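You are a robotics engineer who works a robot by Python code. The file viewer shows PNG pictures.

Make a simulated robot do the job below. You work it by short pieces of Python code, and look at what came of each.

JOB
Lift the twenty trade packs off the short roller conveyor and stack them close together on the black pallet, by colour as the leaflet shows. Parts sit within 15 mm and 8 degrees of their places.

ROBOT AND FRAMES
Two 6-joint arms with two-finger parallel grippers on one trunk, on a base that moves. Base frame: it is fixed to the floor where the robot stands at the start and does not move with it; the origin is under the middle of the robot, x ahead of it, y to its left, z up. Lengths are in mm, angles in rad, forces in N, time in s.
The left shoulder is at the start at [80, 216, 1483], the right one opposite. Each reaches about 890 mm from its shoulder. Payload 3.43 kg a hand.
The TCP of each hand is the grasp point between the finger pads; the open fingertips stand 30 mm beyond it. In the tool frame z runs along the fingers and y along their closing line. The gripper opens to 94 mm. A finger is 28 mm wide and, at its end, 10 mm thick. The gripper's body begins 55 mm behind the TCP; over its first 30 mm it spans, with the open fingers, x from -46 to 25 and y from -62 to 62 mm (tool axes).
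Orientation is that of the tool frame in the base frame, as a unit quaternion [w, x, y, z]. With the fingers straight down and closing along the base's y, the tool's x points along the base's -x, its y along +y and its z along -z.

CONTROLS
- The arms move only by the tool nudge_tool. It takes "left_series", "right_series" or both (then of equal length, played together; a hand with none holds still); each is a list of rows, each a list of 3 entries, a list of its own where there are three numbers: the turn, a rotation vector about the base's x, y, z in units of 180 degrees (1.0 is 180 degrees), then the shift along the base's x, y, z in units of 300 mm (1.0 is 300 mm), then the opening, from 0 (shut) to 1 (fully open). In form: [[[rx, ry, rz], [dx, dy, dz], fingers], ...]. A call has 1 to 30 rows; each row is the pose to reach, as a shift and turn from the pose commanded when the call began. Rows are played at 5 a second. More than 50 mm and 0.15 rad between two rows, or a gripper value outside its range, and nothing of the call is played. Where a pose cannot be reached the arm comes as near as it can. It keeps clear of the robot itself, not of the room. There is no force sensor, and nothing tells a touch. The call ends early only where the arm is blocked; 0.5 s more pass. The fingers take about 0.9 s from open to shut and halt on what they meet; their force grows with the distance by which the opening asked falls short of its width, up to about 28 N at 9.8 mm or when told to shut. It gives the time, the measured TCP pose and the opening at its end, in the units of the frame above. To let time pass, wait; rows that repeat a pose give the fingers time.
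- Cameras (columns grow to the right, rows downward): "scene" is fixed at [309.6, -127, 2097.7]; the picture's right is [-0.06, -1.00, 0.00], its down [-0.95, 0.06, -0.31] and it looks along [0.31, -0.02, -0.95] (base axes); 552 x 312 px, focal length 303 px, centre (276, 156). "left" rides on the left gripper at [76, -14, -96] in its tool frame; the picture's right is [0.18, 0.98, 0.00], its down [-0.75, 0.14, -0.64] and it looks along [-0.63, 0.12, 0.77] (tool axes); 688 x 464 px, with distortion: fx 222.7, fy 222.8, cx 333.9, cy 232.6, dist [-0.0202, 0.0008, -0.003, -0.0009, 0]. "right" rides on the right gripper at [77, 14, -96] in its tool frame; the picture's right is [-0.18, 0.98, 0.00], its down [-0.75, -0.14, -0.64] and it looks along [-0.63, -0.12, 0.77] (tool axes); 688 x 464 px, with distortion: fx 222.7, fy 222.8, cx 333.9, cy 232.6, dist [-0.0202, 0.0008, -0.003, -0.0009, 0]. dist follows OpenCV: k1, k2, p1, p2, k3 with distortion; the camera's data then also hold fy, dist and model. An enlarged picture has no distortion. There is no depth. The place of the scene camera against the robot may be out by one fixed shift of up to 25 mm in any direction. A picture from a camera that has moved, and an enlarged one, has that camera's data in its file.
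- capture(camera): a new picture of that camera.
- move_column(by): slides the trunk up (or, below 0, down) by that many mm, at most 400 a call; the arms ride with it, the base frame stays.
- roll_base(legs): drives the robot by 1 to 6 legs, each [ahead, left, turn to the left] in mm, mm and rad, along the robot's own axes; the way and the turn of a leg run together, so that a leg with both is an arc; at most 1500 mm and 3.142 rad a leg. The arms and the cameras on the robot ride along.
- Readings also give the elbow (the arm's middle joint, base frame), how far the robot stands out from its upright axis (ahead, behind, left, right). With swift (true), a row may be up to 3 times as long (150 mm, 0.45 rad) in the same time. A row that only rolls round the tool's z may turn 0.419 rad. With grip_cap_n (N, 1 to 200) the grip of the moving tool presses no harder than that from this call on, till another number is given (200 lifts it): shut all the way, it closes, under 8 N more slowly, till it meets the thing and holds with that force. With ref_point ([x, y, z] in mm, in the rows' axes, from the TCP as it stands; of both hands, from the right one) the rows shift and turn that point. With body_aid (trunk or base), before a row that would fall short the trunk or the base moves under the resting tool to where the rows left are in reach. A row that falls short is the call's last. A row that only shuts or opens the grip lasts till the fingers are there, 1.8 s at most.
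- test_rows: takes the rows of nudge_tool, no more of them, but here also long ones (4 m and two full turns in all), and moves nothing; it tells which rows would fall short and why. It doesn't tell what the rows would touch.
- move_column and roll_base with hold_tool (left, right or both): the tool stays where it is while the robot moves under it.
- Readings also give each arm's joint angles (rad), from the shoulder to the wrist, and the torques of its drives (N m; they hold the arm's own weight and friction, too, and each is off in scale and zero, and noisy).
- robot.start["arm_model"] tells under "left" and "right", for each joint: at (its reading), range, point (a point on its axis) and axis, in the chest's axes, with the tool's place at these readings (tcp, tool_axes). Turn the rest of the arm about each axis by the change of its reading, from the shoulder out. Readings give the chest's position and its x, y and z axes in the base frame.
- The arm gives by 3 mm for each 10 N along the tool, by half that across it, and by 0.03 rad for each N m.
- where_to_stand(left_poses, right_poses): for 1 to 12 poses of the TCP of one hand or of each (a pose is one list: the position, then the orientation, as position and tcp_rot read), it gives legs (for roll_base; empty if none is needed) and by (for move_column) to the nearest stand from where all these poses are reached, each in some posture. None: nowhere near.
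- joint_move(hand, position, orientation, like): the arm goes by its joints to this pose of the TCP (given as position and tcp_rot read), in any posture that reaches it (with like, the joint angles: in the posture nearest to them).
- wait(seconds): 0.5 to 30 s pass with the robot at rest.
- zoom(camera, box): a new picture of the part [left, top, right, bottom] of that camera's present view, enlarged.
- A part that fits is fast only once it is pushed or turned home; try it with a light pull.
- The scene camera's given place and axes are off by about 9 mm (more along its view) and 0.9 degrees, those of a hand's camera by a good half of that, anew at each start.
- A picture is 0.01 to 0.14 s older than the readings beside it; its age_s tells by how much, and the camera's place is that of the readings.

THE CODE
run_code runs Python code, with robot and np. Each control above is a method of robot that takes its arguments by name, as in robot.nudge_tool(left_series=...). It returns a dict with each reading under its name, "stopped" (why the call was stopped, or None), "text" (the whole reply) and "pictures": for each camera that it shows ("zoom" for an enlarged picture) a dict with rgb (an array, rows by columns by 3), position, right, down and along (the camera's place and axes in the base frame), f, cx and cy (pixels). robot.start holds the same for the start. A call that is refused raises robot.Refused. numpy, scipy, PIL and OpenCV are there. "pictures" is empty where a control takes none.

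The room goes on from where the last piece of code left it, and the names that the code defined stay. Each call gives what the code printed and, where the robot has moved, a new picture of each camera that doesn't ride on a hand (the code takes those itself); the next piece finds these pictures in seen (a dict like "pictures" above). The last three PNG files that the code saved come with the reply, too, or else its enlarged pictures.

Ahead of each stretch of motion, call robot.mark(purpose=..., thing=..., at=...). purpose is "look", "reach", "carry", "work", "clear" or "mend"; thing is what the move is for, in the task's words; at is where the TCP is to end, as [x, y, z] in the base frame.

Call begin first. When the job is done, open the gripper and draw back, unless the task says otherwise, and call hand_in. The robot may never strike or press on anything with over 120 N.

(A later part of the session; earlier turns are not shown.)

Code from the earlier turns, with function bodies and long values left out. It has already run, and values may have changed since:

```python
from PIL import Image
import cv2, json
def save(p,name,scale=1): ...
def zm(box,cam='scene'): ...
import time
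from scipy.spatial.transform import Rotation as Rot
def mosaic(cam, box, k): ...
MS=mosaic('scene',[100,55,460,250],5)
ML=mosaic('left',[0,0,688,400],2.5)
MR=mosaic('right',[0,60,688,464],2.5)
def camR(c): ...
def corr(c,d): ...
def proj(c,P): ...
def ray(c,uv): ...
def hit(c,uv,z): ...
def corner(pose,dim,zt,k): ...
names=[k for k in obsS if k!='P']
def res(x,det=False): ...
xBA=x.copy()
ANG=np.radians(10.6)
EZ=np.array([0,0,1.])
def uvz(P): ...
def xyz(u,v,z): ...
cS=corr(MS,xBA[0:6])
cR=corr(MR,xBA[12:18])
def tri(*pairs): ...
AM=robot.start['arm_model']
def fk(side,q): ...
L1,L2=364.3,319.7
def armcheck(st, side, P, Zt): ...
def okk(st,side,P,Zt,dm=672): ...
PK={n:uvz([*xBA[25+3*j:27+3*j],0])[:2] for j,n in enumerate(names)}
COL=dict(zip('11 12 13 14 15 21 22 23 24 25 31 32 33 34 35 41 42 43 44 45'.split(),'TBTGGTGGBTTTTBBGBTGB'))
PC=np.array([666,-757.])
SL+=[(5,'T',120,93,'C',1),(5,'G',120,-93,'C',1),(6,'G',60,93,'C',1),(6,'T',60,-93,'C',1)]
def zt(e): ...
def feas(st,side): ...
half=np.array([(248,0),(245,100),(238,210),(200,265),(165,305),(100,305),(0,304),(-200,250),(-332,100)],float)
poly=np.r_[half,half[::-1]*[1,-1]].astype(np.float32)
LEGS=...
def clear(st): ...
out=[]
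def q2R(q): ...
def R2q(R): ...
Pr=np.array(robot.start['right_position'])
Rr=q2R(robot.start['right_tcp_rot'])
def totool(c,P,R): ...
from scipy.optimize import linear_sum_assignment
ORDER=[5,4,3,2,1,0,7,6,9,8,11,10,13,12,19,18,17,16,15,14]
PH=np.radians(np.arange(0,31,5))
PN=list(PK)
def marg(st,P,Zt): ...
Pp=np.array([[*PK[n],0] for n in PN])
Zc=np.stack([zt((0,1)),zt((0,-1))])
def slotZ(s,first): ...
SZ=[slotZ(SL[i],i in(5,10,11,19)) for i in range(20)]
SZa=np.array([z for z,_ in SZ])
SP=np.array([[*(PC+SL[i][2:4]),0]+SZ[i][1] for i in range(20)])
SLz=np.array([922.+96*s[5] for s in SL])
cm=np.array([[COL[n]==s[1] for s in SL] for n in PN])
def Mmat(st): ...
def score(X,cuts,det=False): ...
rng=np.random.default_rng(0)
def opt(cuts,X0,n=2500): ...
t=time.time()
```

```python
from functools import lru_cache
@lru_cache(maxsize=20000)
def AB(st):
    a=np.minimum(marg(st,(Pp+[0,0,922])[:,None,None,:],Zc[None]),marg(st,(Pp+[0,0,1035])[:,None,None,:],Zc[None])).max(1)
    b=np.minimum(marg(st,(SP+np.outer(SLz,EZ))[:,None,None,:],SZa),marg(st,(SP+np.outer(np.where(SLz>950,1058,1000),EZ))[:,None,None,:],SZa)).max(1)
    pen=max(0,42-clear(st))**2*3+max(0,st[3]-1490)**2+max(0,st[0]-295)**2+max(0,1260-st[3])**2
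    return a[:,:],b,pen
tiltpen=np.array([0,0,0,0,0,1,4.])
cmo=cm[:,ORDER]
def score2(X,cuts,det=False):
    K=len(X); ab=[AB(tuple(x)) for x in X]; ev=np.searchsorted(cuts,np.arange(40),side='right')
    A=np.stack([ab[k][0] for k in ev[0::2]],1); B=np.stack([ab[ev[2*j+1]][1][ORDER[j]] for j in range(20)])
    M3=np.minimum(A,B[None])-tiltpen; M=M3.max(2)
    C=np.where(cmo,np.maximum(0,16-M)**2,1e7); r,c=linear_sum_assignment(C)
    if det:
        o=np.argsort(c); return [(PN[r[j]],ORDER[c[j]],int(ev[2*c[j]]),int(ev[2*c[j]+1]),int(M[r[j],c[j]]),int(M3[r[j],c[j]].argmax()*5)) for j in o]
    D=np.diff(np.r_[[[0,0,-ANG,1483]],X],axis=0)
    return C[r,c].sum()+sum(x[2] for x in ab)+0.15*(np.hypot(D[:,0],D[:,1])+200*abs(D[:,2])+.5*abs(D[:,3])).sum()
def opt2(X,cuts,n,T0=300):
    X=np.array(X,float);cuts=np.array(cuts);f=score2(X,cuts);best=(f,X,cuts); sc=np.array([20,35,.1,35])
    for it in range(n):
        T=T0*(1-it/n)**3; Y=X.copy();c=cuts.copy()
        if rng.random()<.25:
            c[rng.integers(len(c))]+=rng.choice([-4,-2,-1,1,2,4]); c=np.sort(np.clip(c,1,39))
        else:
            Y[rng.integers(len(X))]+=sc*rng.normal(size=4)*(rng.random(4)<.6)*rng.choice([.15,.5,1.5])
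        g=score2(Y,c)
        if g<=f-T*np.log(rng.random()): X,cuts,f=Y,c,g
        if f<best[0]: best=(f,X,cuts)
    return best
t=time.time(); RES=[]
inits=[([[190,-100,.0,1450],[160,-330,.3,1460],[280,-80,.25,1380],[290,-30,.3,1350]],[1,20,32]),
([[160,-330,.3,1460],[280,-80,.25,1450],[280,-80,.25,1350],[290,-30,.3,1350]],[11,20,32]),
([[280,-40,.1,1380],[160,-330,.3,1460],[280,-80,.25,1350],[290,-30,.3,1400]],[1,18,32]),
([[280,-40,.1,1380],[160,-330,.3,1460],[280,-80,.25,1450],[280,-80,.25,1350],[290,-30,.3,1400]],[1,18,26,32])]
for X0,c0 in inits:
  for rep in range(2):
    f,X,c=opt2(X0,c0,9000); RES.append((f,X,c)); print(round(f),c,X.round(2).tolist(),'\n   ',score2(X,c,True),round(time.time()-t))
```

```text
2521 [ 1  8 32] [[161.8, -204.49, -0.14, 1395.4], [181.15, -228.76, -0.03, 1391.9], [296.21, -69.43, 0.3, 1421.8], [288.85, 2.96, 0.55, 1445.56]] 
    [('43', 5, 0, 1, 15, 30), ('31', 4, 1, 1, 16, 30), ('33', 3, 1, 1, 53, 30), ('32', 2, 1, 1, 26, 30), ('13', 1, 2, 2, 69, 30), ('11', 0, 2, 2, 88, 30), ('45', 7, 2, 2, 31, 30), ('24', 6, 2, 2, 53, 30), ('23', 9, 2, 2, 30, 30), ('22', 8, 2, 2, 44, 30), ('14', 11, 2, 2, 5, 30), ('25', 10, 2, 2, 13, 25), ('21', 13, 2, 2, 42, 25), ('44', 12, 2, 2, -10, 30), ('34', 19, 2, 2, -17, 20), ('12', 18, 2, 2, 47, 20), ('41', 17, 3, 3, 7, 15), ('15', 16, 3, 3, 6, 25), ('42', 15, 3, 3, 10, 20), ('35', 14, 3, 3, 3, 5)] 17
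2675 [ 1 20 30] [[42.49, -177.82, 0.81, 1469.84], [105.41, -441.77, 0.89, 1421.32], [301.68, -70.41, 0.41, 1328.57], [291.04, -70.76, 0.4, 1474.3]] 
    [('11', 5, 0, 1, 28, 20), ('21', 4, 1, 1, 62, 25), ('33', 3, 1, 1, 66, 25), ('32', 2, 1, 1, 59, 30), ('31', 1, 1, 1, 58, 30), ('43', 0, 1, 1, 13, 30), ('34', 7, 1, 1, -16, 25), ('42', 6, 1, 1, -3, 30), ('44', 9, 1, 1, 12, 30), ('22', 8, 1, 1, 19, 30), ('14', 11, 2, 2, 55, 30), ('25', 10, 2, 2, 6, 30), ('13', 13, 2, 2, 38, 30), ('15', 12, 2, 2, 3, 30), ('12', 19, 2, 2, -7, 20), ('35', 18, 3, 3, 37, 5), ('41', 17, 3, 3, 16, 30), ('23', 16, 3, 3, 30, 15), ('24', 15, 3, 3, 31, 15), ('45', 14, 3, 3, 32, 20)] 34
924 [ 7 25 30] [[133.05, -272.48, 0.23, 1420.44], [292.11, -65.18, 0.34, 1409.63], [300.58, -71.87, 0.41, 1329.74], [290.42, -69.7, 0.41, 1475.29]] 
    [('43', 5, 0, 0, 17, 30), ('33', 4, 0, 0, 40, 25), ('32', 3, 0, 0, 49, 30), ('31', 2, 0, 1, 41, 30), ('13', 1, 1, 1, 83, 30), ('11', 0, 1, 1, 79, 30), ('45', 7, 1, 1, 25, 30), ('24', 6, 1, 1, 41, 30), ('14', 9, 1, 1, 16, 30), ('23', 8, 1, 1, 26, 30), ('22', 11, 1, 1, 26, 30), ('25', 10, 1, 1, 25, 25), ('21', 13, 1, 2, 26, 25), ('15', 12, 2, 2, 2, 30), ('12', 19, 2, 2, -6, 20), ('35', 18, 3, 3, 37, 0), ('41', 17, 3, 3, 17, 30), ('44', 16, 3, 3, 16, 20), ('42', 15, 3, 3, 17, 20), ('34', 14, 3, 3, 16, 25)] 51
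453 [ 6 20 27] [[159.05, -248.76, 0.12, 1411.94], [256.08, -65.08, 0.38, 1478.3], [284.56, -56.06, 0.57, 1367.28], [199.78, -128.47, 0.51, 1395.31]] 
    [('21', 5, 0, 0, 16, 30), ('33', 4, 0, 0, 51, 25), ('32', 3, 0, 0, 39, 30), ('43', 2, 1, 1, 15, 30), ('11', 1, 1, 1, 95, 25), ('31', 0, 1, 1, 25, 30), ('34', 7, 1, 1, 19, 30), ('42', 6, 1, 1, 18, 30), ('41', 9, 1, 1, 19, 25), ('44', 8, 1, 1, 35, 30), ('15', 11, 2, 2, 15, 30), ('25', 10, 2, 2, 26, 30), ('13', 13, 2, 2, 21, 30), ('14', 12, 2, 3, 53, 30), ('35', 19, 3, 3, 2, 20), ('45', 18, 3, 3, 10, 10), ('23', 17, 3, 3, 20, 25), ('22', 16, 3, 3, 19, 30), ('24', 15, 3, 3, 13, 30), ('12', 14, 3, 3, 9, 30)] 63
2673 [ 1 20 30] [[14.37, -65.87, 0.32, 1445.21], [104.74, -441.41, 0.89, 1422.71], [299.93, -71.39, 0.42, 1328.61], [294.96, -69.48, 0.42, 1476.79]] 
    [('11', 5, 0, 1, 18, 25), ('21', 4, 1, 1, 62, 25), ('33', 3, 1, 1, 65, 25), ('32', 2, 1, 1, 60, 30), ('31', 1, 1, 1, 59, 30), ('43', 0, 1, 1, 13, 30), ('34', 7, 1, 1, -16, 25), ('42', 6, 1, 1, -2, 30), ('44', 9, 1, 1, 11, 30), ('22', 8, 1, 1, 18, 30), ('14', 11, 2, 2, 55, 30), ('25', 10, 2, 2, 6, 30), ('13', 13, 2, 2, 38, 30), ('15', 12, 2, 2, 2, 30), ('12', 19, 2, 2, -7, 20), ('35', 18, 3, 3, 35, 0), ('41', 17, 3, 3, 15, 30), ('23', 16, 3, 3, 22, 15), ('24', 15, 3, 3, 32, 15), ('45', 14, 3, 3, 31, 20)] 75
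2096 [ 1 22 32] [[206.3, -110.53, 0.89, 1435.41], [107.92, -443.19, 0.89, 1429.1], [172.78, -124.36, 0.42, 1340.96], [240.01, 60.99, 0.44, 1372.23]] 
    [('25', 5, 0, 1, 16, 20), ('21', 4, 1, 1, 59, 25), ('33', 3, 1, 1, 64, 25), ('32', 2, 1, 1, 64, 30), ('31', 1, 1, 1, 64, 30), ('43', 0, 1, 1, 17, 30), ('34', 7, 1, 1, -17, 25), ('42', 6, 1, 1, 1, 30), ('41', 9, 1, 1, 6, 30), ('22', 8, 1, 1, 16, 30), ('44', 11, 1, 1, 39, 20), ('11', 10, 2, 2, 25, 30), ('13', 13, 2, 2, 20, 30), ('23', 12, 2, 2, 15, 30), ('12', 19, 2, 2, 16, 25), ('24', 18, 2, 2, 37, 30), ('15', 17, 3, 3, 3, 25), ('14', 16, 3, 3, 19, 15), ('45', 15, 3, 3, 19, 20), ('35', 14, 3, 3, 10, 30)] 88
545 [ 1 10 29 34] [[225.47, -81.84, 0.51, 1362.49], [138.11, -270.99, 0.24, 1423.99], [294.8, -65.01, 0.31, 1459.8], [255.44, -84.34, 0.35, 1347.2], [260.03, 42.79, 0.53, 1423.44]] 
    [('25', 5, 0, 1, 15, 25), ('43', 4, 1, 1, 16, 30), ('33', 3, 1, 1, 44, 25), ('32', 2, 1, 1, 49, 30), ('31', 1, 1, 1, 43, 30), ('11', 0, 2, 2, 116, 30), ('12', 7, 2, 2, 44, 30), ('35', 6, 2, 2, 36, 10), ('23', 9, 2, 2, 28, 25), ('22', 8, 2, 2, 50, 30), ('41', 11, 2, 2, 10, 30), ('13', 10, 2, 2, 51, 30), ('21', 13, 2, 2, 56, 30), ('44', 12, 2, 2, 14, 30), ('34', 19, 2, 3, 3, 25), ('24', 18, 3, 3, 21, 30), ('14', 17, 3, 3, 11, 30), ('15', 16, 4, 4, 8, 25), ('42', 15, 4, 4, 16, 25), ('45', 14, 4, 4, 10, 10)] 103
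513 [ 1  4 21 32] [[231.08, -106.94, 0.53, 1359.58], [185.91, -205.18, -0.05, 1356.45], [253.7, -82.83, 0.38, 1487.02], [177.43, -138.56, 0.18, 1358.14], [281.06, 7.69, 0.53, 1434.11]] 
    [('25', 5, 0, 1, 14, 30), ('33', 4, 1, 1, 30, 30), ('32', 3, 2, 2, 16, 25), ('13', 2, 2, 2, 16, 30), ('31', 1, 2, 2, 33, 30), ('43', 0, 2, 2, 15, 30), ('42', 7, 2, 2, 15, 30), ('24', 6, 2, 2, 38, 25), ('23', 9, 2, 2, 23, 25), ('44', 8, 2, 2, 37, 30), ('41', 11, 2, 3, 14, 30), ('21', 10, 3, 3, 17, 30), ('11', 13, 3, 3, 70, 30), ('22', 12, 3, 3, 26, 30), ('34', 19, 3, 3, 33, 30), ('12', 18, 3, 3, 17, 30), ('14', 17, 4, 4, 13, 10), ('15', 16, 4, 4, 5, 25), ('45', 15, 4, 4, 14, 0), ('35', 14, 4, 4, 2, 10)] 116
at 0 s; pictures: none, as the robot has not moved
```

```python
PH=np.radians(np.arange(0,26,5)); Zc=np.stack([zt((0,1)),zt((0,-1))])
SZ=[slotZ(SL[i],i in(5,10,11,19)) for i in range(20)]; SZa=np.array([z for z,_ in SZ])
tiltpen=np.array([0,0,0,0,0,1.])
liftz=np.array([970. if n in('41','42','43','44') else 1035. for n in PN])
@lru_cache(maxsize=20000)
def AB(st):
    a=np.minimum(marg(st,(Pp+[0,0,922])[:,None,None,:],Zc[None]),marg(st,(Pp+np.outer(liftz,EZ))[:,None,None,:],Zc[None])).max(1)
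    b=np.minimum(marg(st,(SP+np.outer(SLz,EZ))[:,None,None,:],SZa),marg(st,(SP+np.outer(np.where(SLz>950,1058,1000),EZ))[:,None,None,:],SZa)).max(1)
    pen=max(0,45-clear(st))**2*3+max(0,st[3]-1490)**2+max(0,st[0]-295)**2+max(0,1280-st[3])**2+max(0,st[2]-.35)**2*3000
    return a,b,pen
t=time.time(); RES=[]
inits=[([[159,-249,.12,1412],[256,-65,.38,1478],[284,-56,.4,1367],[200,-128,.4,1395]],[6,20,27]),
([[159,-300,.12,1412],[256,-65,.3,1478],[284,-56,.3,1367],[200,-128,.3,1395],[280,-50,.3,1400]],[6,20,27,32]),
([[200,-50,.1,1400],[159,-300,.12,1450],[284,-56,.3,1367],[200,-128,.3,1395],[280,-50,.3,1400]],[1,14,27,32]),
([[200,-50,.1,1400],[159,-300,.12,1450],[284,-56,.3,1367],[284,-56,.3,1450],[200,-200,.3,1395],[280,-50,.3,1400]],[1,14,22,27,32])]
for X0,c0 in inits:
  for rep in range(2):
    f,X,c=opt2(X0,c0,11000,200); RES.append((f,X,c)); print(round(f),c,X.round(2).tolist(),'\n   ',score2(X,c,True),round(time.time()-t))
```

```text
638 [ 8 20 22] [[124.89, -286.55, 0.34, 1405.11], [267.56, -26.62, 0.37, 1408.79], [294.47, -52.06, 0.43, 1311.27], [185.9, -123.98, 0.45, 1413.95]] 
    [('43', 5, 0, 0, 28, 25), ('33', 4, 0, 0, 57, 25), ('32', 3, 0, 0, 26, 25), ('31', 2, 0, 0, 15, 25), ('13', 1, 1, 1, 66, 25), ('25', 0, 1, 1, 20, 25), ('45', 7, 1, 1, 22, 25), ('35', 6, 1, 1, 20, 25), ('14', 9, 1, 1, 16, 25), ('41', 8, 1, 1, 32, 25), ('15', 11, 2, 2, 14, 25), ('11', 10, 3, 3, 52, 25), ('21', 13, 3, 3, 28, 25), ('23', 12, 3, 3, 42, 25), ('42', 19, 3, 3, -3, 25), ('24', 18, 3, 3, 23, 25), ('22', 17, 3, 3, 28, 25), ('44', 16, 3, 3, 32, 25), ('34', 15, 3, 3, 20, 25), ('12', 14, 3, 3, 16, 25)] 13
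402 [ 8 22 29] [[162.13, -249.58, 0.09, 1406.84], [270.85, -68.18, 0.38, 1396.05], [288.9, -24.63, 0.47, 1366.24], [157.82, -149.34, 0.53, 1402.71]] 
    [('43', 5, 0, 0, 17, 25), ('33', 4, 0, 0, 48, 25), ('32', 3, 0, 0, 28, 25), ('31', 2, 0, 0, 15, 25), ('21', 1, 1, 1, 16, 25), ('11', 0, 1, 1, 51, 25), ('35', 7, 1, 1, 17, 25), ('45', 6, 1, 1, 22, 25), ('14', 9, 1, 1, 13, 25), ('44', 8, 1, 1, 17, 25), ('41', 11, 1, 1, 13, 25), ('25', 10, 2, 2, 18, 25), ('13', 13, 2, 2, 25, 25), ('15', 12, 2, 2, 14, 25), ('42', 19, 2, 3, 8, 25), ('12', 18, 3, 3, 36, 20), ('23', 17, 3, 3, 42, 25), ('22', 16, 3, 3, 25, 25), ('34', 15, 3, 3, 16, 25), ('24', 14, 3, 3, 10, 25)] 27
183 [ 6 20 22 30] [[156.87, -242.81, 0.09, 1392.58], [288.46, -62.6, 0.32, 1400.58], [293.25, -54.57, 0.41, 1284.92], [174.1, -141.98, 0.15, 1456.2], [223.81, -65.11, 0.22, 1442.52]] 
    [('21', 5, 0, 0, 16, 25), ('33', 4, 0, 0, 52, 25), ('32', 3, 0, 0, 17, 25), ('13', 2, 1, 1, 76, 25), ('11', 1, 1, 1, 55, 25), ('25', 0, 1, 1, 24, 25), ('45', 7, 1, 1, 20, 25), ('35', 6, 1, 1, 15, 25), ('14', 9, 1, 1, 16, 25), ('44', 8, 1, 1, 17, 25), ('15', 11, 2, 2, 15, 25), ('31', 10, 3, 3, 24, 25), ('43', 13, 3, 3, 46, 25), ('22', 12, 3, 3, 79, 25), ('42', 19, 3, 3, 16, 25), ('24', 18, 4, 4, 16, 25), ('23', 17, 4, 4, 53, 25), ('41', 16, 4, 4, 31, 25), ('34', 15, 4, 4, 33, 25), ('12', 14, 4, 4, 40, 25)] 38
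188 [ 9 20 23 32] [[170.01, -245.99, 0.03, 1408.24], [286.01, -59.91, 0.34, 1402.8], [295.25, -43.81, 0.46, 1339.98], [233.99, -81.65, -0.06, 1353.14], [232.26, -32.97, 0.09, 1420.64]] 
    [('43', 5, 0, 0, 15, 25), ('21', 4, 0, 0, 81, 25), ('33', 3, 0, 0, 45, 25), ('32', 2, 0, 0, 30, 25), ('31', 1, 0, 1, 17, 25), ('25', 0, 1, 1, 24, 25), ('45', 7, 1, 1, 22, 25), ('35', 6, 1, 1, 16, 25), ('14', 9, 1, 1, 17, 25), ('44', 8, 1, 1, 20, 25), ('15', 11, 2, 2, 15, 25), ('13', 10, 2, 3, 16, 25), ('11', 13, 3, 3, 61, 25), ('23', 12, 3, 3, 21, 25), ('12', 19, 3, 3, 15, 25), ('34', 18, 3, 3, 16, 25), ('22', 17, 4, 4, 22, 25), ('41', 16, 4, 4, 18, 25), ('24', 15, 4, 4, 17, 25), ('42', 14, 4, 4, 15, 25)] 53
197 [ 6 20 22 30] [[144.68, -234.55, 0.12, 1364.09], [256.45, -33.81, 0.33, 1372.77], [287.4, -39.75, 0.43, 1309.42], [144.5, -167.88, 0.35, 1462.33], [270.61, -70.7, 0.35, 1464.6]] 
    [('21', 5, 0, 0, 16, 25), ('33', 4, 0, 0, 35, 25), ('43', 3, 0, 0, 18, 25), ('13', 2, 1, 1, 53, 25), ('11', 1, 1, 1, 27, 25), ('25', 0, 1, 1, 18, 25), ('12', 7, 1, 1, 35, 25), ('45', 6, 1, 1, 28, 25), ('14', 9, 1, 1, 24, 25), ('44', 8, 1, 1, 15, 25), ('15', 11, 2, 2, 15, 25), ('32', 10, 3, 3, 26, 25), ('31', 13, 3, 3, 30, 25), ('23', 12, 3, 3, 16, 25), ('42', 19, 3, 3, 16, 25), ('24', 18, 4, 4, 48, 15), ('22', 17, 4, 4, 40, 20), ('41', 16, 4, 4, 50, 20), ('35', 15, 4, 4, 19, 15), ('34', 14, 4, 4, 19, 25)] 66
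213 [ 6 20 28 30] [[173.98, -260.87, -0.04, 1423.74], [241.97, -69.29, -0.04, 1444.2], [296.12, -44.76, 0.46, 1350.06], [183.77, -107.6, 0.23, 1354.51], [256.74, -74.23, 0.32, 1427.77]] 
    [('33', 5, 0, 0, 15, 25), ('32', 4, 0, 0, 49, 25), ('31', 3, 0, 0, 34, 25), ('11', 2, 1, 1, 65, 25), ('21', 1, 1, 1, 51, 25), ('43', 0, 1, 1, 38, 25), ('42', 7, 1, 1, 19, 25), ('34', 6, 1, 1, 23, 15), ('23', 9, 1, 1, 63, 25), ('22', 8, 1, 1, 53, 25), ('15', 11, 2, 2, 13, 25), ('13', 10, 2, 2, 18, 25), ('25', 13, 2, 2, 14, 25), ('14', 12, 2, 2, 18, 25), ('12', 19, 3, 3, 16, 25), ('45', 18, 4, 4, 18, 10), ('44', 17, 4, 4, 41, 25), ('41', 16, 4, 4, 34, 25), ('24', 15, 4, 4, 23, 25), ('35', 14, 4, 4, 15, 25)] 78
176 [ 1  9 26 29 31] [[32.07, -44.16, -0.17, 1440.71], [168.01, -237.16, 0.01, 1388.79], [282.09, -63.49, 0.34, 1401.85], [232.09, 57.72, 0.39, 1282.74], [184.79, -95.02, 0.23, 1286.18], [184.82, -91.98, 0.22, 1437.67]] 
    [('31', 5, 0, 1, 15, 25), ('21', 4, 1, 1, 69, 25), ('33', 3, 1, 1, 51, 25), ('32', 2, 1, 1, 16, 25), ('43', 1, 1, 2, 35, 25), ('13', 0, 2, 2, 64, 25), ('12', 7, 2, 2, 53, 25), ('35', 6, 2, 2, 17, 25), ('41', 9, 2, 2, 15, 25), ('44', 8, 2, 2, 19, 25), ('14', 11, 2, 2, 15, 25), ('11', 10, 2, 2, 42, 25), ('25', 13, 2, 2, 21, 25), ('15', 12, 3, 3, 15, 25), ('45', 19, 3, 4, 17, 25), ('24', 18, 4, 5, 35, 25), ('23', 17, 5, 5, 66, 25), ('22', 16, 5, 5, 48, 25), ('34', 15, 5, 5, 24, 20), ('42', 14, 5, 5, 15, 25)] 91
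226 [ 3 10 20 28 30] [[155.81, -230.1, 0.08, 1366.88], [155.97, -226.63, 0.08, 1418.4], [205.91, -98.07, 0.08, 1386.81], [296.16, -43.74, 0.46, 1350.3], [145.8, -161.46, 0.31, 1455.06], [271.54, -65.52, 0.31, 1453.09]] 
    [('21', 5, 0, 0, 16, 25), ('33', 4, 0, 1, 35, 25), ('32', 3, 1, 1, 29, 25), ('31', 2, 1, 1, 18, 25), ('43', 1, 1, 1, 49, 25), ('11', 0, 2, 2, 77, 25), ('12', 7, 2, 2, 26, 25), ('34', 6, 2, 2, 35, 25), ('23', 9, 2, 2, 48, 25), ('22', 8, 2, 2, 22, 25), ('15', 11, 3, 3, 13, 25), ('13', 10, 3, 3, 19, 25), ('25', 13, 3, 3, 14, 25), ('14', 12, 3, 3, 18, 25), ('42', 19, 4, 4, 15, 25), ('45', 18, 5, 5, 16, 10), ('44', 17, 5, 5, 54, 25), ('41', 16, 5, 5, 51, 25), ('35', 15, 5, 5, 18, 15), ('24', 14, 5, 5, 34, 25)] 109
at 0 s; pictures: none, as the robot has not moved
```

```python
def opt3(X,cuts,n,T0,grp):
    X=np.array(X,float);cuts=np.array(cuts);f=score2(X,cuts);best=(f,X,cuts); sc=np.array([20,35,.1,35]); grp=np.array(grp)
    for it in range(n):
        T=T0*(1-it/n)**3; Y=X.copy();c=cuts.copy()
        if rng.random()<.25:
            c[rng.integers(len(c))]+=rng.choice([-4,-2,-1,1,2,4]); c=np.sort(np.clip(c,1,39))
        else:
            k=rng.integers(len(X)); d=sc*rng.normal(size=4)*(rng.random(4)<.6)*rng.choice([.15,.5,1.5]); Y[k,:3]+=d[:3]
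            if grp[k]>0: Y[grp==grp[k],3]+=d[3]
        g=score2(Y,c)
        if g<=f-T*np.log(rng.random()): X,cuts,f=Y,c,g
        if f<best[0]: best=(f,X,cuts)
    return best
t=time.time()
for X0,c0,grp in [([[174,-290,0,1483],[242,-69,0,1483],[296,-45,.4,1350],[184,-108,.23,1350],[257,-74,.3,1428]],[8,20,28,30],[0,0,1,1,2]),
   ([[174,-290,0,1483],[242,-69,0,1400],[296,-45,.4,1400],[184,-108,.23,1400],[257,-74,.3,1400]],[8,20,28,30],[0,1,1,1,1]),
   ([[174,-290,0,1483],[280,-69,0.3,1380],[296,-45,.4,1380],[184,-108,.23,1380]],[12,20,28],[0,1,1,1])]:
  for rep in range(3):
    f,X,c=opt3(X0,c0,9000,150,grp); RES.append((f,X,c)); print(round(f),c,X.round(2).tolist(),'\n   ',score2(X,c,True),round(time.time()-t))
```

```text
218 [ 6 20 27 30] [[160.97, -307.02, 0.11, 1483.0], [265.11, -64.81, 0.26, 1483.0], [296.15, -42.47, 0.46, 1348.44], [225.49, -84.04, -0.0, 1348.44], [251.7, -67.24, 0.34, 1423.82]] 
    [('43', 5, 0, 0, 15, 25), ('32', 4, 0, 0, 67, 25), ('31', 3, 0, 0, 85, 25), ('11', 2, 1, 1, 57, 25), ('21', 1, 1, 1, 89, 25), ('33', 0, 1, 1, 15, 25), ('24', 7, 1, 1, 22, 25), ('34', 6, 1, 1, 39, 25), ('23', 9, 1, 1, 35, 25), ('22', 8, 1, 1, 71, 25), ('15', 11, 2, 2, 14, 25), ('13', 10, 2, 2, 18, 25), ('25', 13, 2, 2, 13, 25), ('14', 12, 2, 3, 18, 25), ('12', 19, 3, 3, 16, 25), ('45', 18, 4, 4, 17, 10), ('44', 17, 4, 4, 41, 25), ('41', 16, 4, 4, 35, 25), ('42', 15, 4, 4, 19, 25), ('35', 14, 4, 4, 15, 25)] 18
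220 [ 6 20 28 30] [[151.26, -310.72, 0.18, 1483.0], [259.52, -70.27, 0.29, 1483.0], [296.0, -42.39, 0.46, 1352.12], [191.57, -101.71, 0.2, 1352.12], [260.61, -71.75, 0.31, 1426.91]] 
    [('32', 5, 0, 0, 16, 25), ('31', 4, 0, 0, 72, 25), ('43', 3, 0, 0, 52, 15), ('11', 2, 1, 1, 58, 25), ('21', 1, 1, 1, 89, 25), ('33', 0, 1, 1, 16, 25), ('42', 7, 1, 1, 24, 25), ('34', 6, 1, 1, 39, 25), ('23', 9, 1, 1, 36, 25), ('22', 8, 1, 1, 71, 25), ('15', 11, 2, 2, 13, 25), ('13', 10, 2, 2, 21, 25), ('25', 13, 2, 2, 14, 25), ('14', 12, 2, 2, 20, 25), ('12', 19, 3, 3, 15, 25), ('45', 18, 4, 4, 19, 10), ('44', 17, 4, 4, 40, 25), ('41', 16, 4, 4, 34, 25), ('24', 15, 4, 4, 22, 25), ('35', 14, 4, 4, 16, 25)] 33
219 [ 6 20 28 30] [[153.33, -310.61, 0.15, 1483.0], [251.44, -79.09, 0.35, 1483.0], [295.83, -43.48, 0.46, 1351.45], [177.81, -110.4, 0.27, 1351.45], [251.33, -79.74, 0.36, 1426.42]] 
    [('32', 5, 0, 0, 16, 25), ('31', 4, 0, 0, 71, 25), ('43', 3, 0, 0, 49, 15), ('11', 2, 1, 1, 60, 25), ('21', 1, 1, 1, 89, 25), ('33', 0, 1, 1, 15, 25), ('42', 7, 1, 1, 24, 25), ('34', 6, 1, 1, 39, 25), ('23', 9, 1, 1, 37, 25), ('22', 8, 1, 1, 69, 25), ('15', 11, 2, 2, 13, 25), ('13', 10, 2, 2, 20, 25), ('25', 13, 2, 2, 14, 25), ('14', 12, 2, 2, 19, 25), ('12', 19, 3, 3, 15, 25), ('45', 18, 4, 4, 19, 10), ('44', 17, 4, 4, 40, 25), ('41', 16, 4, 4, 33, 25), ('24', 15, 4, 4, 22, 25), ('35', 14, 4, 4, 16, 25)] 48
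540 [ 6 20 26 30] [[173.17, -319.96, -0.08, 1483.0], [291.69, -36.92, -0.58, 1406.3], [299.55, -58.64, 0.56, 1406.3], [148.17, -150.29, 0.36, 1406.3], [238.34, -16.33, 0.39, 1406.3]] 
    [('43', 5, 0, 0, 15, 25), ('32', 4, 0, 0, 35, 25), ('31', 3, 0, 0, 90, 25), ('11', 2, 1, 1, 25, 25), ('21', 1, 1, 1, 16, 25), ('33', 0, 1, 1, 12, 25), ('42', 7, 1, 1, 11, 25), ('12', 6, 1, 1, 12, 25), ('23', 9, 1, 1, 37, 25), ('22', 8, 1, 1, 32, 25), ('15', 11, 2, 2, 6, 25), ('13', 10, 2, 2, 51, 25), ('25', 13, 2, 2, 16, 25), ('44', 12, 3, 3, 32, 20), ('34', 19, 3, 3, 21, 25), ('35', 18, 4, 4, 16, 20), ('14', 17, 4, 4, 17, 25), ('41', 16, 4, 4, 41, 25), ('24', 15, 4, 4, 25, 25), ('45', 14, 4, 4, 11, 25)] 75
350 [ 1 10 25 34] [[37.2, -64.74, -0.08, 1483.0], [144.24, -250.4, 0.13, 1386.36], [273.39, -57.19, 0.32, 1386.36], [163.76, -129.2, 0.32, 1386.36], [244.42, 57.7, 0.5, 1386.36]] 
    [('31', 5, 0, 1, 18, 25), ('33', 4, 1, 1, 52, 25), ('32', 3, 1, 1, 15, 25), ('21', 2, 1, 1, 68, 25), ('43', 1, 1, 1, 34, 25), ('13', 0, 2, 2, 56, 25), ('35', 7, 2, 2, 15, 25), ('24', 6, 2, 2, 23, 25), ('14', 9, 2, 2, 13, 25), ('44', 8, 2, 2, 13, 25), ('41', 11, 2, 2, 10, 25), ('11', 10, 2, 2, 36, 25), ('25', 13, 2, 3, 17, 25), ('23', 12, 3, 3, 38, 25), ('12', 19, 3, 3, 16, 25), ('34', 18, 3, 3, 33, 25), ('22', 17, 3, 3, 22, 25), ('15', 16, 4, 4, 9, 20), ('45', 15, 4, 4, 16, 10), ('42', 14, 4, 4, 9, 20)] 106
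593 [ 4 20 29 30] [[169.02, -307.25, 0.03, 1483.0], [205.99, -81.31, 0.01, 1414.24], [302.77, -55.11, 0.55, 1414.24], [176.03, -127.04, 0.21, 1414.24], [238.7, -24.76, 0.33, 1414.24]] 
    [('31', 5, 0, 0, 15, 25), ('32', 4, 0, 0, 58, 25), ('11', 3, 1, 1, 31, 25), ('21', 2, 1, 1, 30, 25), ('33', 1, 1, 1, 7, 25), ('43', 0, 1, 1, 25, 25), ('34', 7, 1, 1, 14, 15), ('12', 6, 1, 1, 13, 25), ('23', 9, 1, 1, 56, 25), ('22', 8, 1, 1, 39, 25), ('15', 11, 2, 2, 3, 25), ('13', 10, 2, 2, 56, 25), ('25', 13, 2, 2, 20, 25), ('14', 12, 2, 2, 61, 25), ('45', 19, 2, 3, 16, 25), ('35', 18, 4, 4, 16, 5), ('44', 17, 4, 4, 50, 25), ('41', 16, 4, 4, 42, 25), ('24', 15, 4, 4, 28, 25), ('42', 14, 4, 4, 16, 25)] 137
693 [10 26 29] [[124.68, -317.01, 0.36, 1483.0], [259.62, -71.51, 0.4, 1388.53], [242.97, 60.78, 0.51, 1388.53], [201.18, -97.16, 0.18, 1388.53]] 
    [('33', 5, 0, 0, 9, 25), ('21', 4, 0, 0, 28, 25), ('32', 3, 0, 0, 84, 25), ('31', 2, 0, 0, 79, 25), ('43', 1, 0, 0, 61, 15), ('13', 0, 1, 1, 57, 25), ('35', 7, 1, 1, 17, 25), ('45', 6, 1, 1, 22, 25), ('41', 9, 1, 1, 12, 25), ('44', 8, 1, 1, 14, 25), ('14', 11, 1, 1, 11, 25), ('11', 10, 1, 1, 37, 25), ('25', 13, 1, 1, 16, 25), ('15', 12, 2, 2, 13, 25), ('42', 19, 2, 3, 6, 25), ('12', 18, 3, 3, 42, 25), ('23', 17, 3, 3, 39, 25), ('22', 16, 3, 3, 17, 25), ('34', 15, 3, 3, 10, 25), ('24', 14, 3, 3, 2, 25)] 159
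651 [10 22 29] [[116.24, -326.92, 0.42, 1483.0], [275.61, -59.17, 0.33, 1391.09], [292.17, -21.28, 0.5, 1391.09], [206.11, -93.01, 0.16, 1391.09]] 
    [('33', 5, 0, 0, 9, 25), ('21', 4, 0, 0, 28, 25), ('32', 3, 0, 0, 85, 25), ('31', 2, 0, 0, 80, 25), ('43', 1, 0, 0, 62, 15), ('13', 0, 1, 1, 58, 25), ('35', 7, 1, 1, 15, 25), ('45', 6, 1, 1, 22, 25), ('14', 9, 1, 1, 14, 25), ('44', 8, 1, 1, 15, 25), ('41', 11, 1, 1, 11, 25), ('11', 10, 2, 2, 30, 25), ('25', 13, 2, 2, 21, 25), ('15', 12, 2, 2, 14, 25), ('42', 19, 2, 3, 4, 25), ('12', 18, 3, 3, 44, 25), ('23', 17, 3, 3, 40, 25), ('22', 16, 3, 3, 18, 25), ('34', 15, 3, 3, 12, 25), ('24', 14, 3, 3, 4, 25)] 181
518 [ 8 26 29] [[118.37, -322.78, 0.4, 1483.0], [287.89, -59.08, 0.33, 1402.24], [283.37, -3.32, 0.51, 1402.24], [162.1, -143.33, 0.5, 1402.24]] 
    [('33', 5, 0, 0, 9, 25), ('31', 4, 0, 0, 67, 25), ('43', 3, 0, 0, 61, 15), ('32', 2, 0, 0, 84, 25), ('13', 1, 1, 1, 71, 25), ('11', 0, 1, 1, 55, 25), ('35', 7, 1, 1, 16, 25), ('45', 6, 1, 1, 22, 25), ('14', 9, 1, 1, 17, 25), ('44', 8, 1, 1, 19, 25), ('41', 11, 1, 1, 14, 25), ('25', 10, 1, 1, 24, 25), ('21', 13, 1, 1, 21, 25), ('15', 12, 2, 2, 13, 25), ('42', 19, 2, 3, 7, 25), ('12', 18, 3, 3, 37, 20), ('23', 17, 3, 3, 43, 25), ('22', 16, 3, 3, 24, 25), ('34', 15, 3, 3, 16, 25), ('24', 14, 3, 3, 10, 25)] 200
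at 0 s; pictures: none, as the robot has not moved
```

```python
LAST=robot.start
def basepose(r):
    ax=np.array(r['chest axes']); return np.array([r['chest position'][0],r['chest position'][1],np.arctan2(ax[0][1],ax[0][0])])
def station(r):
    b=basepose(r); u=uvz([b[0],b[1],0]); return (u[0],u[1],b[2]-ANG,r['chest position'][2])
def leg_to(st,frm):
    P=xyz(st[0],st[1],0)[:2]; th=st[2]+ANG-frm[2]; c,s=np.cos(frm[2]),np.sin(frm[2]); d=np.array([[c,s],[-s,c]])@(P-frm[:2])
    V=np.eye(2) if abs(th)<1e-4 else np.array([[np.sin(th),-(1-np.cos(th))],[1-np.cos(th),np.sin(th)]])/th
    a=np.linalg.solve(V,d); return [float(a[0]),float(a[1]),float(th)]
leg=leg_to((160,-307,0.12),basepose(LAST)); print(leg)
robot.mark(purpose='reach',thing='first tan trade pack on the conveyor',at=[float(v) for v in xyz(641,-463,1022)])
LAST=robot.roll_base(legs=[leg]); print(LAST['text']); print(station(LAST))
```

```text
[170.26236238792464, -303.3756005581947, 0.30500490071139896]
t: 2.5
left_position: [679.0, 92.5, 1021.4]
left_tcp_rot: [0.0, -0.151, 0.989, -0.001]
left_gripper_width: 94.1
left_joint angles: [-0.026, 0.356, 0.0, 1.553, 0.0, -1.909, 0.026]
left_joint torques: [-0.02, 16.71, -0.18, 7.97, 0.04, 0.19, 0.03]
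left_elbow: [379.0, 3.0, 1156.6]
right_position: [713.9, -332.2, 1022.6]
right_tcp_rot: [0.001, -0.152, 0.988, -0.001]
right_gripper_width: 93.8
right_joint angles: [-0.01, 0.108, 0.0, 1.899, -0.002, -2.005, 0.009]
right_joint torques: [0.56, 10.97, 0.13, 7.12, -0.15, 0.01, 0.1]
right_elbow: [428.3, -423.2, 1127.5]
trunk travel left (down, up): [-814.0, 26.0]
robot x, y, heading: [210.9, -270.7, 0.303]
stands out: [598.0, 405.0, 383.0, 328.0]
chest position: [210.6, -267.4, 1481.9]
chest axes: [[0.9542, 0.2991, 0.001], [-0.2991, 0.9542, -0.002], [-0.0015, 0.0016, 1.0]]
(np.float64(157.81759337705475), np.float64(-301.57706680162966), np.float64(0.11875094884847145), 1481.9)
at 2 s; pictures: scene
```

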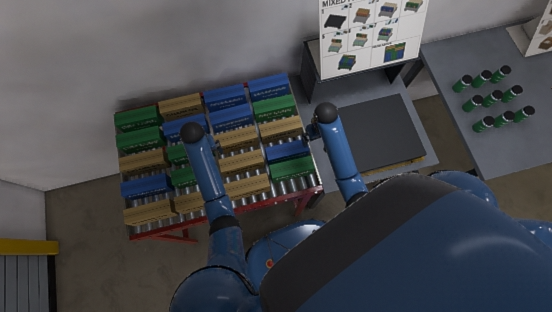

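```python
print(seen['scene']['position'])
z=zm([200,180,400,312]); Image.fromarray(np.clip(z['rgb']*1.8,0,255).astype(np.uint8)).resize((1104,624),Image.LANCZOS).save('c.png')
ST1=LAST
ML1=mosaic('left',[0,0,688,400],2.5)
MR1=mosaic('right',[0,0,688,400],2.5)
Image.fromarray(ML1['rgb']).save('a.png')
Image.fromarray(MR1['rgb']).save('b.png')
```

```text
[ 309.6 -127.  2097.7]
at 2 s; pictures: c.png, a.png, b.png
```

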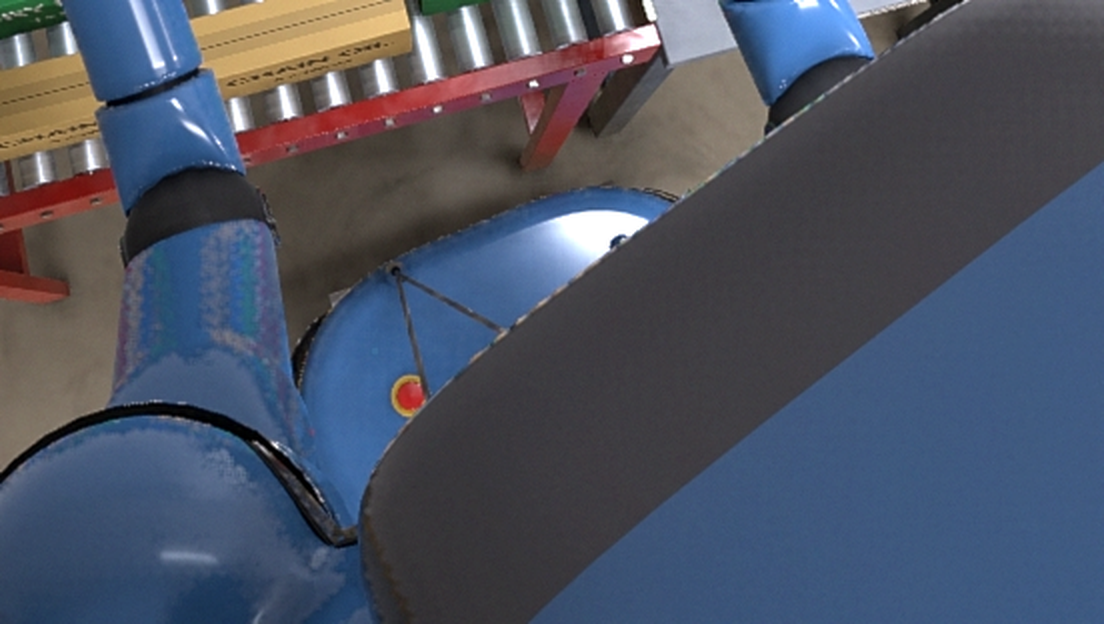

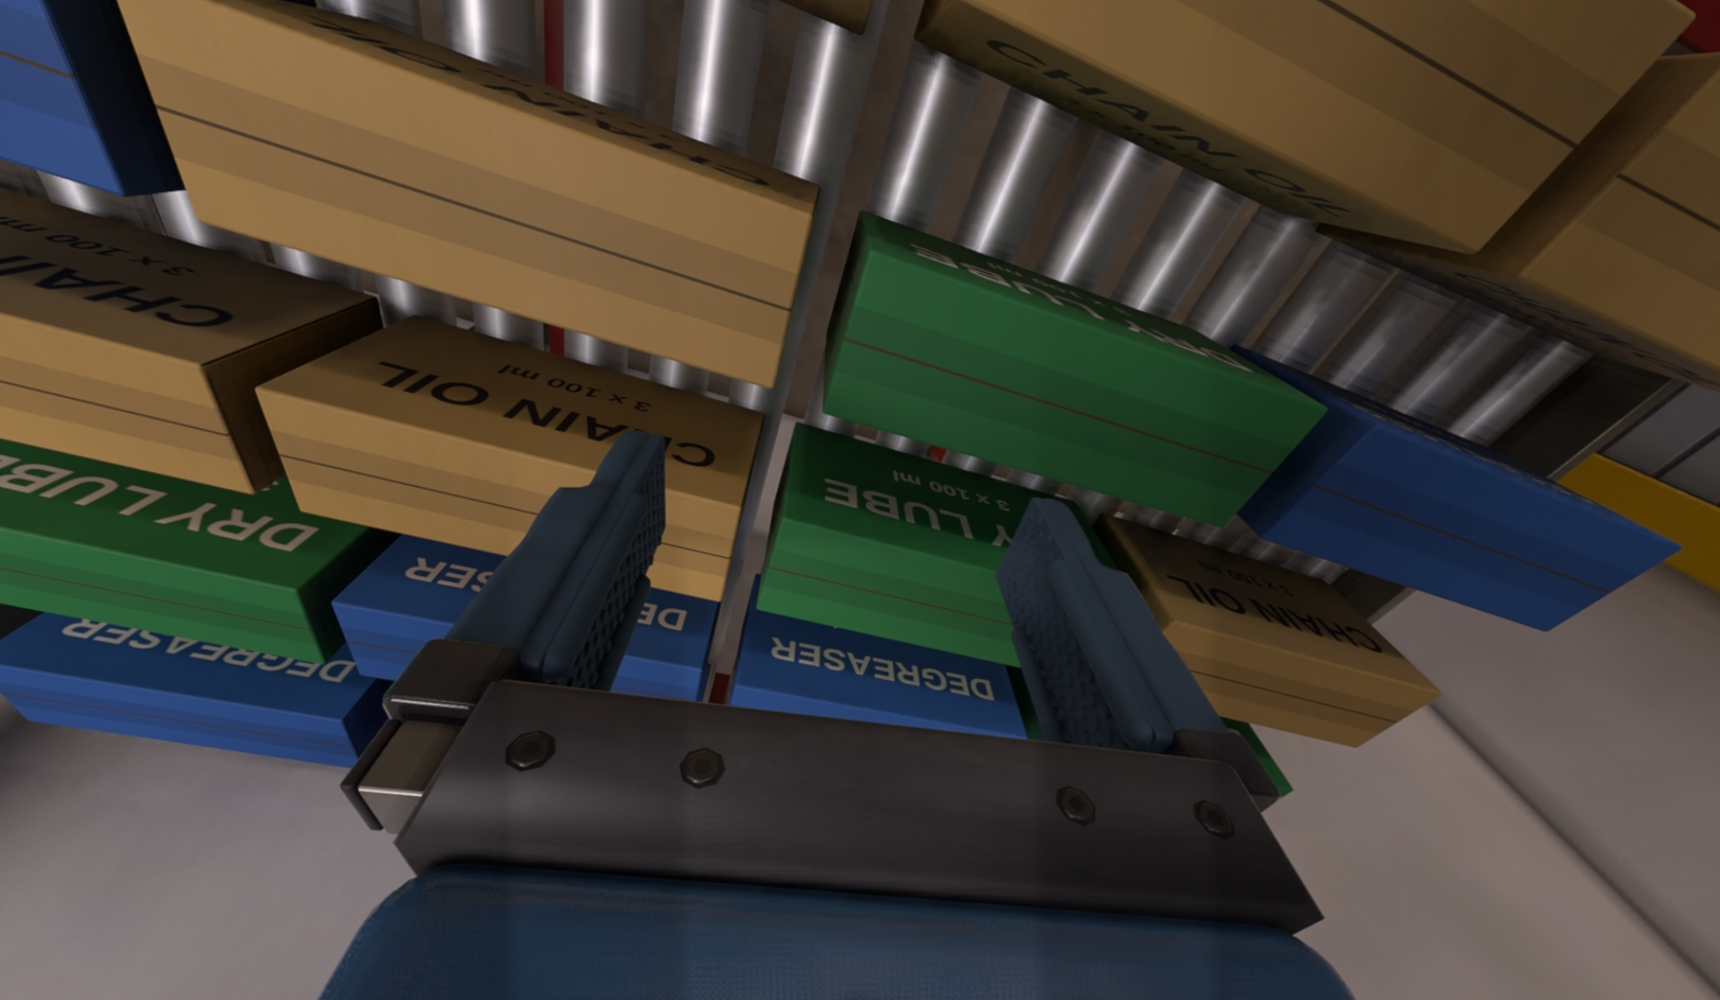

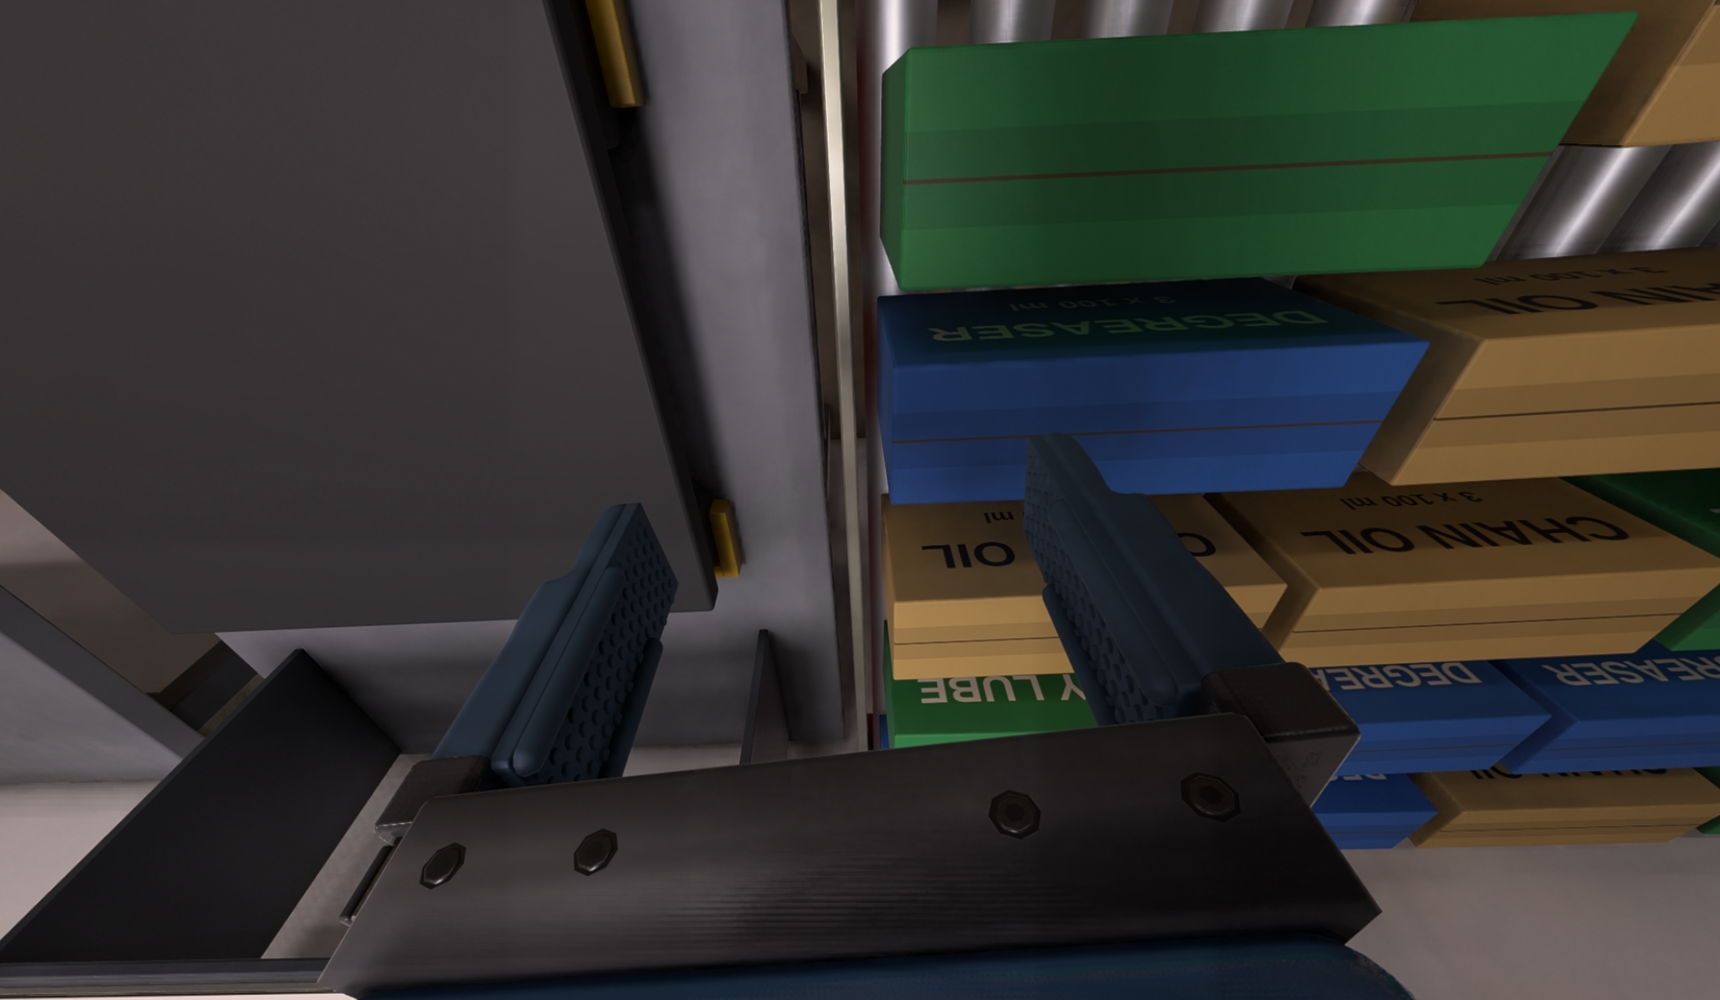

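```python
from scipy.ndimage import map_coordinates, gaussian_filter
def Rz(a): return Rot.from_rotvec([0,0,a]).as_matrix()
# box: (centre, R, half) ; local x across (W), y along (L), z up
def box_samples(half,step=7,seam=True,toponly=False):
    S=[]  # unit coords, tangent axis, kind, normals
    for ax in range(3):
        o=[a for a in range(3) if a!=ax]; n=max(2,int(2*half[ax]/step)); ts=np.linspace(-1+5/half[ax],1-5/half[ax],n)
        for s0 in(-1,1):
            for s1 in(-1,1):
                if toponly and not(ax!=2 and s1==1): continue
                for t_ in ts:
                    p=np.zeros(3);p[ax]=t_;p[o[0]]=s0;p[o[1]]=s1; n0=np.zeros(3);n0[o[0]]=s0;n1=np.zeros(3);n1[o[1]]=s1
                    S.append(np.r_[p,np.eye(3)[ax],n0,n1,0])
    if seam:
        for t_ in np.linspace(-.93,.93,int(2*half[1]/step)): S.append(np.r_[0,t_,1,0,1,0,0,0,1,0,0,1,1])
    return np.array(S)
def occl(C,P,box,grow):
    c,R,h=box; o=R.T@(C-c); d=(P-C)@R; d=np.where(abs(d)<1e-9,1e-9,d)
    t1=(-(h+grow)-o)/d;t2=((h+grow)-o)/d; tn=np.minimum(t1,t2).max(1);tf=np.maximum(t1,t2).min(1)
    return (tn<tf)&(tf>0)&(tn<1-4/np.linalg.norm(P-C,axis=1))
def hand_boxes(P,R,w):
    b=[((0,w/2+8,-15),(16,11,47)),((0,-w/2-8,-15),(16,11,47)),((-10,0,-130),(40,72,83))]
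    return [(P+R@np.array(c,float),R,np.array(h,float)) for c,h in b]
def find_edges(view,cam,boxes,which,rng_px,extra=()):
    if 'sm' not in view: view['sm']=np.stack([gaussian_filter(np.sqrt(view['rgb'][...,k].astype(np.float32)+4)*16,1.0) for k in range(3)],0)
    img=view['sm'];H,W=img.shape[1:]; C=cam['position']; out={}
    for n in which:
        c,R,h=boxes[n]; S=box_samples(h,seam=(n!='P'),toponly=(n=='P')); P=c+(S[:,:3]*h)@R.T; V=C-P; V/=np.linalg.norm(V,axis=1)[:,None]
        f0=((S[:,6:9]@R.T)*V).sum(1);f1=((S[:,9:12]@R.T)*V).sum(1)
        ok=(np.maximum(f0,f1)>0.12)&(np.minimum(abs(f0),abs(f1))>0.07)&((P-C)@cam['along']>20)
        for m,b in boxes.items():
            if m!=n: ok&=~occl(C,P,b,1.0 if m!='P' else -1.0)
        for b in list(view.get('occ',[]))+list(extra): ok&=~occl(C,P,b,0)
        uv=proj(cam,P); ok&=(uv[:,0]>12)&(uv[:,0]<W-12)&(uv[:,1]>12)&(uv[:,1]<H-12)
        if 'mask' in view: ok[ok]&=view['mask'][uv[ok,1].astype(int),uv[ok,0].astype(int)]==0
        if not ok.any(): continue
        S,P,uv=S[ok],P[ok],uv[ok]; T=proj(cam,P+S[:,3:6]@R.T)-uv; T/=np.linalg.norm(T,axis=1)[:,None]; N=np.c_[-T[:,1],T[:,0]]
        ds=np.arange(-rng_px-3,rng_px+3.01,.5); ts=np.arange(-3,3.1,1.5)
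        G=uv[:,None,None,:]+ds[None,:,None,None]*N[:,None,None,:]+ts[None,None,:,None]*T[:,None,None,:]-.5
        pr=np.stack([map_coordinates(img[k],[G[...,1],G[...,0]],order=1,mode='nearest').mean(2) for k in range(3)],-1)
        g=np.linalg.norm(pr[:,7:-5]-pr[:,5:-7],axis=-1); lum=pr.mean(-1); rd=np.minimum(lum[:,12:],lum[:,:-12])-lum[:,6:-6]
        g=np.where(S[:,12:13]>0,np.maximum(rd,0),g); dd=ds[6:-6]
        gw=g*np.exp(-.5*(dd/(rng_px*.8))**2); k=gw[:,1:-1].argmax(1)+1; i=np.arange(len(k))
        for _ in range(3):
            k=np.clip(k+(g[i,k+1]>g[i,k])*1-((g[i,k-1]>g[i,k])&(g[i,k-1]>g[i,k+1]))*1,1,len(dd)-2)
        a,b,c_=g[i,k-1],g[i,k],g[i,k+1]; good=(b>=a)&(b>=c_)&(b>1.3)
        off=dd[k]+.5*.5*(a-c_)/np.minimum(a-2*b+c_,-1e-6)
        if good.any(): out[n]=(S[good,:3],(uv+off[:,None]*N)[good],N[good])
    return out
def draw(view,cam,boxes,name,E=None,crop=None,sc=1):
    im=np.ascontiguousarray(np.clip(view['rgb']*1.25,0,255).astype(np.uint8))
    if sc!=1: im=cv2.resize(im,None,fx=sc,fy=sc,interpolation=cv2.INTER_CUBIC)
    C=cam['position']
    for n,(c,R,h) in boxes.items():
        S=box_samples(h,3,n!='P',n=='P');P=c+(S[:,:3]*h)@R.T; ok=(P-C)@cam['along']>20
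        for m,b in boxes.items(): ok&=~occl(C,P,b,-.5)
        for p in proj(cam,P[ok]) if ok.any() else []:
            if abs(p).max()<5000: cv2.circle(im,(int(p[0]*sc),int(p[1]*sc)),1,(255,60,255),-1)
    if E:
        for n,(s,uv,N) in E.items():
            for p in uv: cv2.circle(im,(int(p[0]*sc),int(p[1]*sc)),1,(255,255,0),-1)
    if crop: im=im[crop[1]:crop[3],crop[0]:crop[2]]
    Image.fromarray(im).save(name)
def tcp(r,side='right'): return np.array(r[side+'_position'],float),q2R(r[side+'_tcp_rot'])
def tag(M,cam,r):
    M['cam']=cam
    if cam!='scene': M['occ']=hand_boxes(*tcp(r,cam),r[cam+'_gripper_width']); M['tcp']=tcp(r,cam)
    return M
tag(MS,'scene',None); mk=np.zeros(MS['rgb'].shape[:2],np.uint8)
for pl in ([(195,530),(340,530),(420,590),(475,630),(475,700),(385,700),(385,975),(195,975)],[(910,630),(1060,630),(1070,975),(865,975),(865,700)]): cv2.fillPoly(mk,[np.int32(pl)],1)
MS['mask']=mk
VIEWS=[MS,tag(ML,'left',robot.start),tag(MR,'right',robot.start),tag(ML1,'left',ST1),tag(MR1,'right',ST1)]
CI={'scene':0,'left':1,'right':2}
def mkboxes(x):
    B={}
    for j,n in enumerate(names+['P']):
        X,Y,a=x[25+3*j:28+3*j]
        if n!='P': B[n]=(np.array([X,Y,x[21]-x[20]/2]),Rz(a),np.array([x[19],x[18],x[20]])/2)
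        else: B[n]=(np.array([X,Y,x[24]-8]),Rz(a),np.array([x[23]/2,x[22]/2,8]))
    return B
NX=len(xBA)
def vcam(x,i):
    v=VIEWS[i];k=CI[v['cam']]; return corr(v,x[6*k:6*k+6]+x[NX+6*i:NX+6*i+6])
def resE(x,EE):
    B=mkboxes(x); r=[]
    for i,E in enumerate(EE):
        cam=vcam(x,i); P=np.concatenate([B[n][0]+(E[n][0]*B[n][2])@B[n][1].T for n in E]); uv=np.concatenate([E[n][1] for n in E]);N=np.concatenate([E[n][2] for n in E])
        r.append(((proj(cam,P)-uv)*N).sum(1)/.8)
    k=4
    r+=[k*x[0:3]/15,k*x[3:6]/.012]+[k*np.r_[x[6*i:6*i+3]/3,x[6*i+3:6*i+6]/.006] for i in(1,2)]
    r+=[k*np.r_[x[NX+6*i:NX+6*i+3]/.6,x[NX+6*i+3:NX+6*i+6]/.0015] for i in range(len(EE))]
    return np.concatenate(r)
def gn(fun,x,eps,nrob,iters=4):
    for _ in range(iters):
        r=fun(x); J=np.stack([(fun(x+np.eye(len(x))[j]*eps[j])-r)/eps[j] for j in range(len(x))],1)
        for _2 in range(6):
            rr=r if _2==0 else r+J@dx
            w=np.ones(len(r)); w[:nrob]=1/(1+(rr[:nrob]/1.5)**2)
            A=J.T@(J*w[:,None]); dx=-np.linalg.solve(A+1e-9*np.eye(len(x)),J.T@(w*r))
        x=x+dx
    return x,np.sqrt(np.diag(np.linalg.inv(A+1e-9*np.eye(len(x)))))
x=np.r_[xBA,np.zeros(6*len(VIEWS))]; eps=np.full(len(x),1e-5)
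t=time.time()
for rp in (16,10,6,4):
    B=mkboxes(x); EE=[find_edges(v,vcam(x,i),B,list(B),rp if i>2 else min(rp,6)) for i,v in enumerate(VIEWS)]
    n=sum(len(e[0]) for E in EE for e in E.values()); x,sd=gn(lambda x:resE(x,EE),x,eps,n,2); print(rp,n,np.median(abs(resE(x,EE)[:n])),time.time()-t)
print(x[:18].reshape(3,6),x[18:25],'\n',sd[:25]*4,'\n',x[NX:].reshape(-1,6))
for j,n in enumerate(names+['P']): print(n,uvz([*x[25+3*j:27+3*j],0])[:2].round(1),np.degrees(x[27+3*j]).round(1),end='; ')
B=mkboxes(x); draw(MR1,vcam(x,4),B,'a.png'); draw(ML1,vcam(x,3),B,'b.png'); draw(MS,vcam(x,0),B,'c.png'); xE=x.copy()
```

```text
16 4420 0.2951640827441375 4.137179851531982
10 4402 0.2996462230814323 6.414506912231445
6 4411 0.29249733991650884 9.275246381759644
4 4398 0.29099494348880933 12.049975395202637
[[10.592  0.608 -9.841  0.008 -0.006 -0.011]
 [-0.42   1.114 -2.826 -0.005  0.004 -0.003]
 [ 1.096 -1.236  3.201 -0.005 -0.004  0.004]] [179.591  55.665  98.301 920.762 397.769 318.092 829.852] 
 [3.58  3.036 4.394 0.002 0.003 0.003 1.703 1.957 1.994 0.002 0.002 0.002 2.457 2.194 2.152 0.002 0.002 0.002 0.668 0.22  0.492 2.284 1.943 1.367 2.891] 
 [[ 0.017  0.001 -0.016  0.    -0.    -0.   ]
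 [-0.033  0.14  -0.147  0.     0.     0.001]
 [ 0.008 -0.254  0.267 -0.     0.     0.001]
 [ 0.016 -0.096  0.034 -0.     0.    -0.001]
 [ 0.036  0.204 -0.139 -0.    -0.    -0.001]]
15 [974.7 245.3] 9.6; 14 [875.2 247.8] 9.8; 13 [769.6 245.8] 9.8; 12 [662.4 249.9] 9.3; 11 [553.7 250. ] 10.4; 25 [984.6  50.7] 10.5; 24 [880.1  48.7] 11.9; 23 [767.1  46.8] 11.0; 22 [661.7  49.7] 11.2; 21 [550.7  51.8] 9.6; 35 [ 982.3 -146.3] 9.7; 34 [ 877.2 -149.5] 12.1; 33 [ 768.9 -149.6] 11.3; 32 [ 659.9 -149.3] 11.0; 31 [ 554.2 -147.5] 10.8; 45 [ 984.4 -347.4] 10.8; 44 [ 874.3 -343.6] 9.5; 43 [ 766.5 -344.8] 10.8; 42 [ 658.8 -346.1] 9.8; 41 [ 580.5 -343.5] 9.4; P [ 662.9 -751.3] 10.6;
at 2 s; pictures: a.png, b.png, c.png
```

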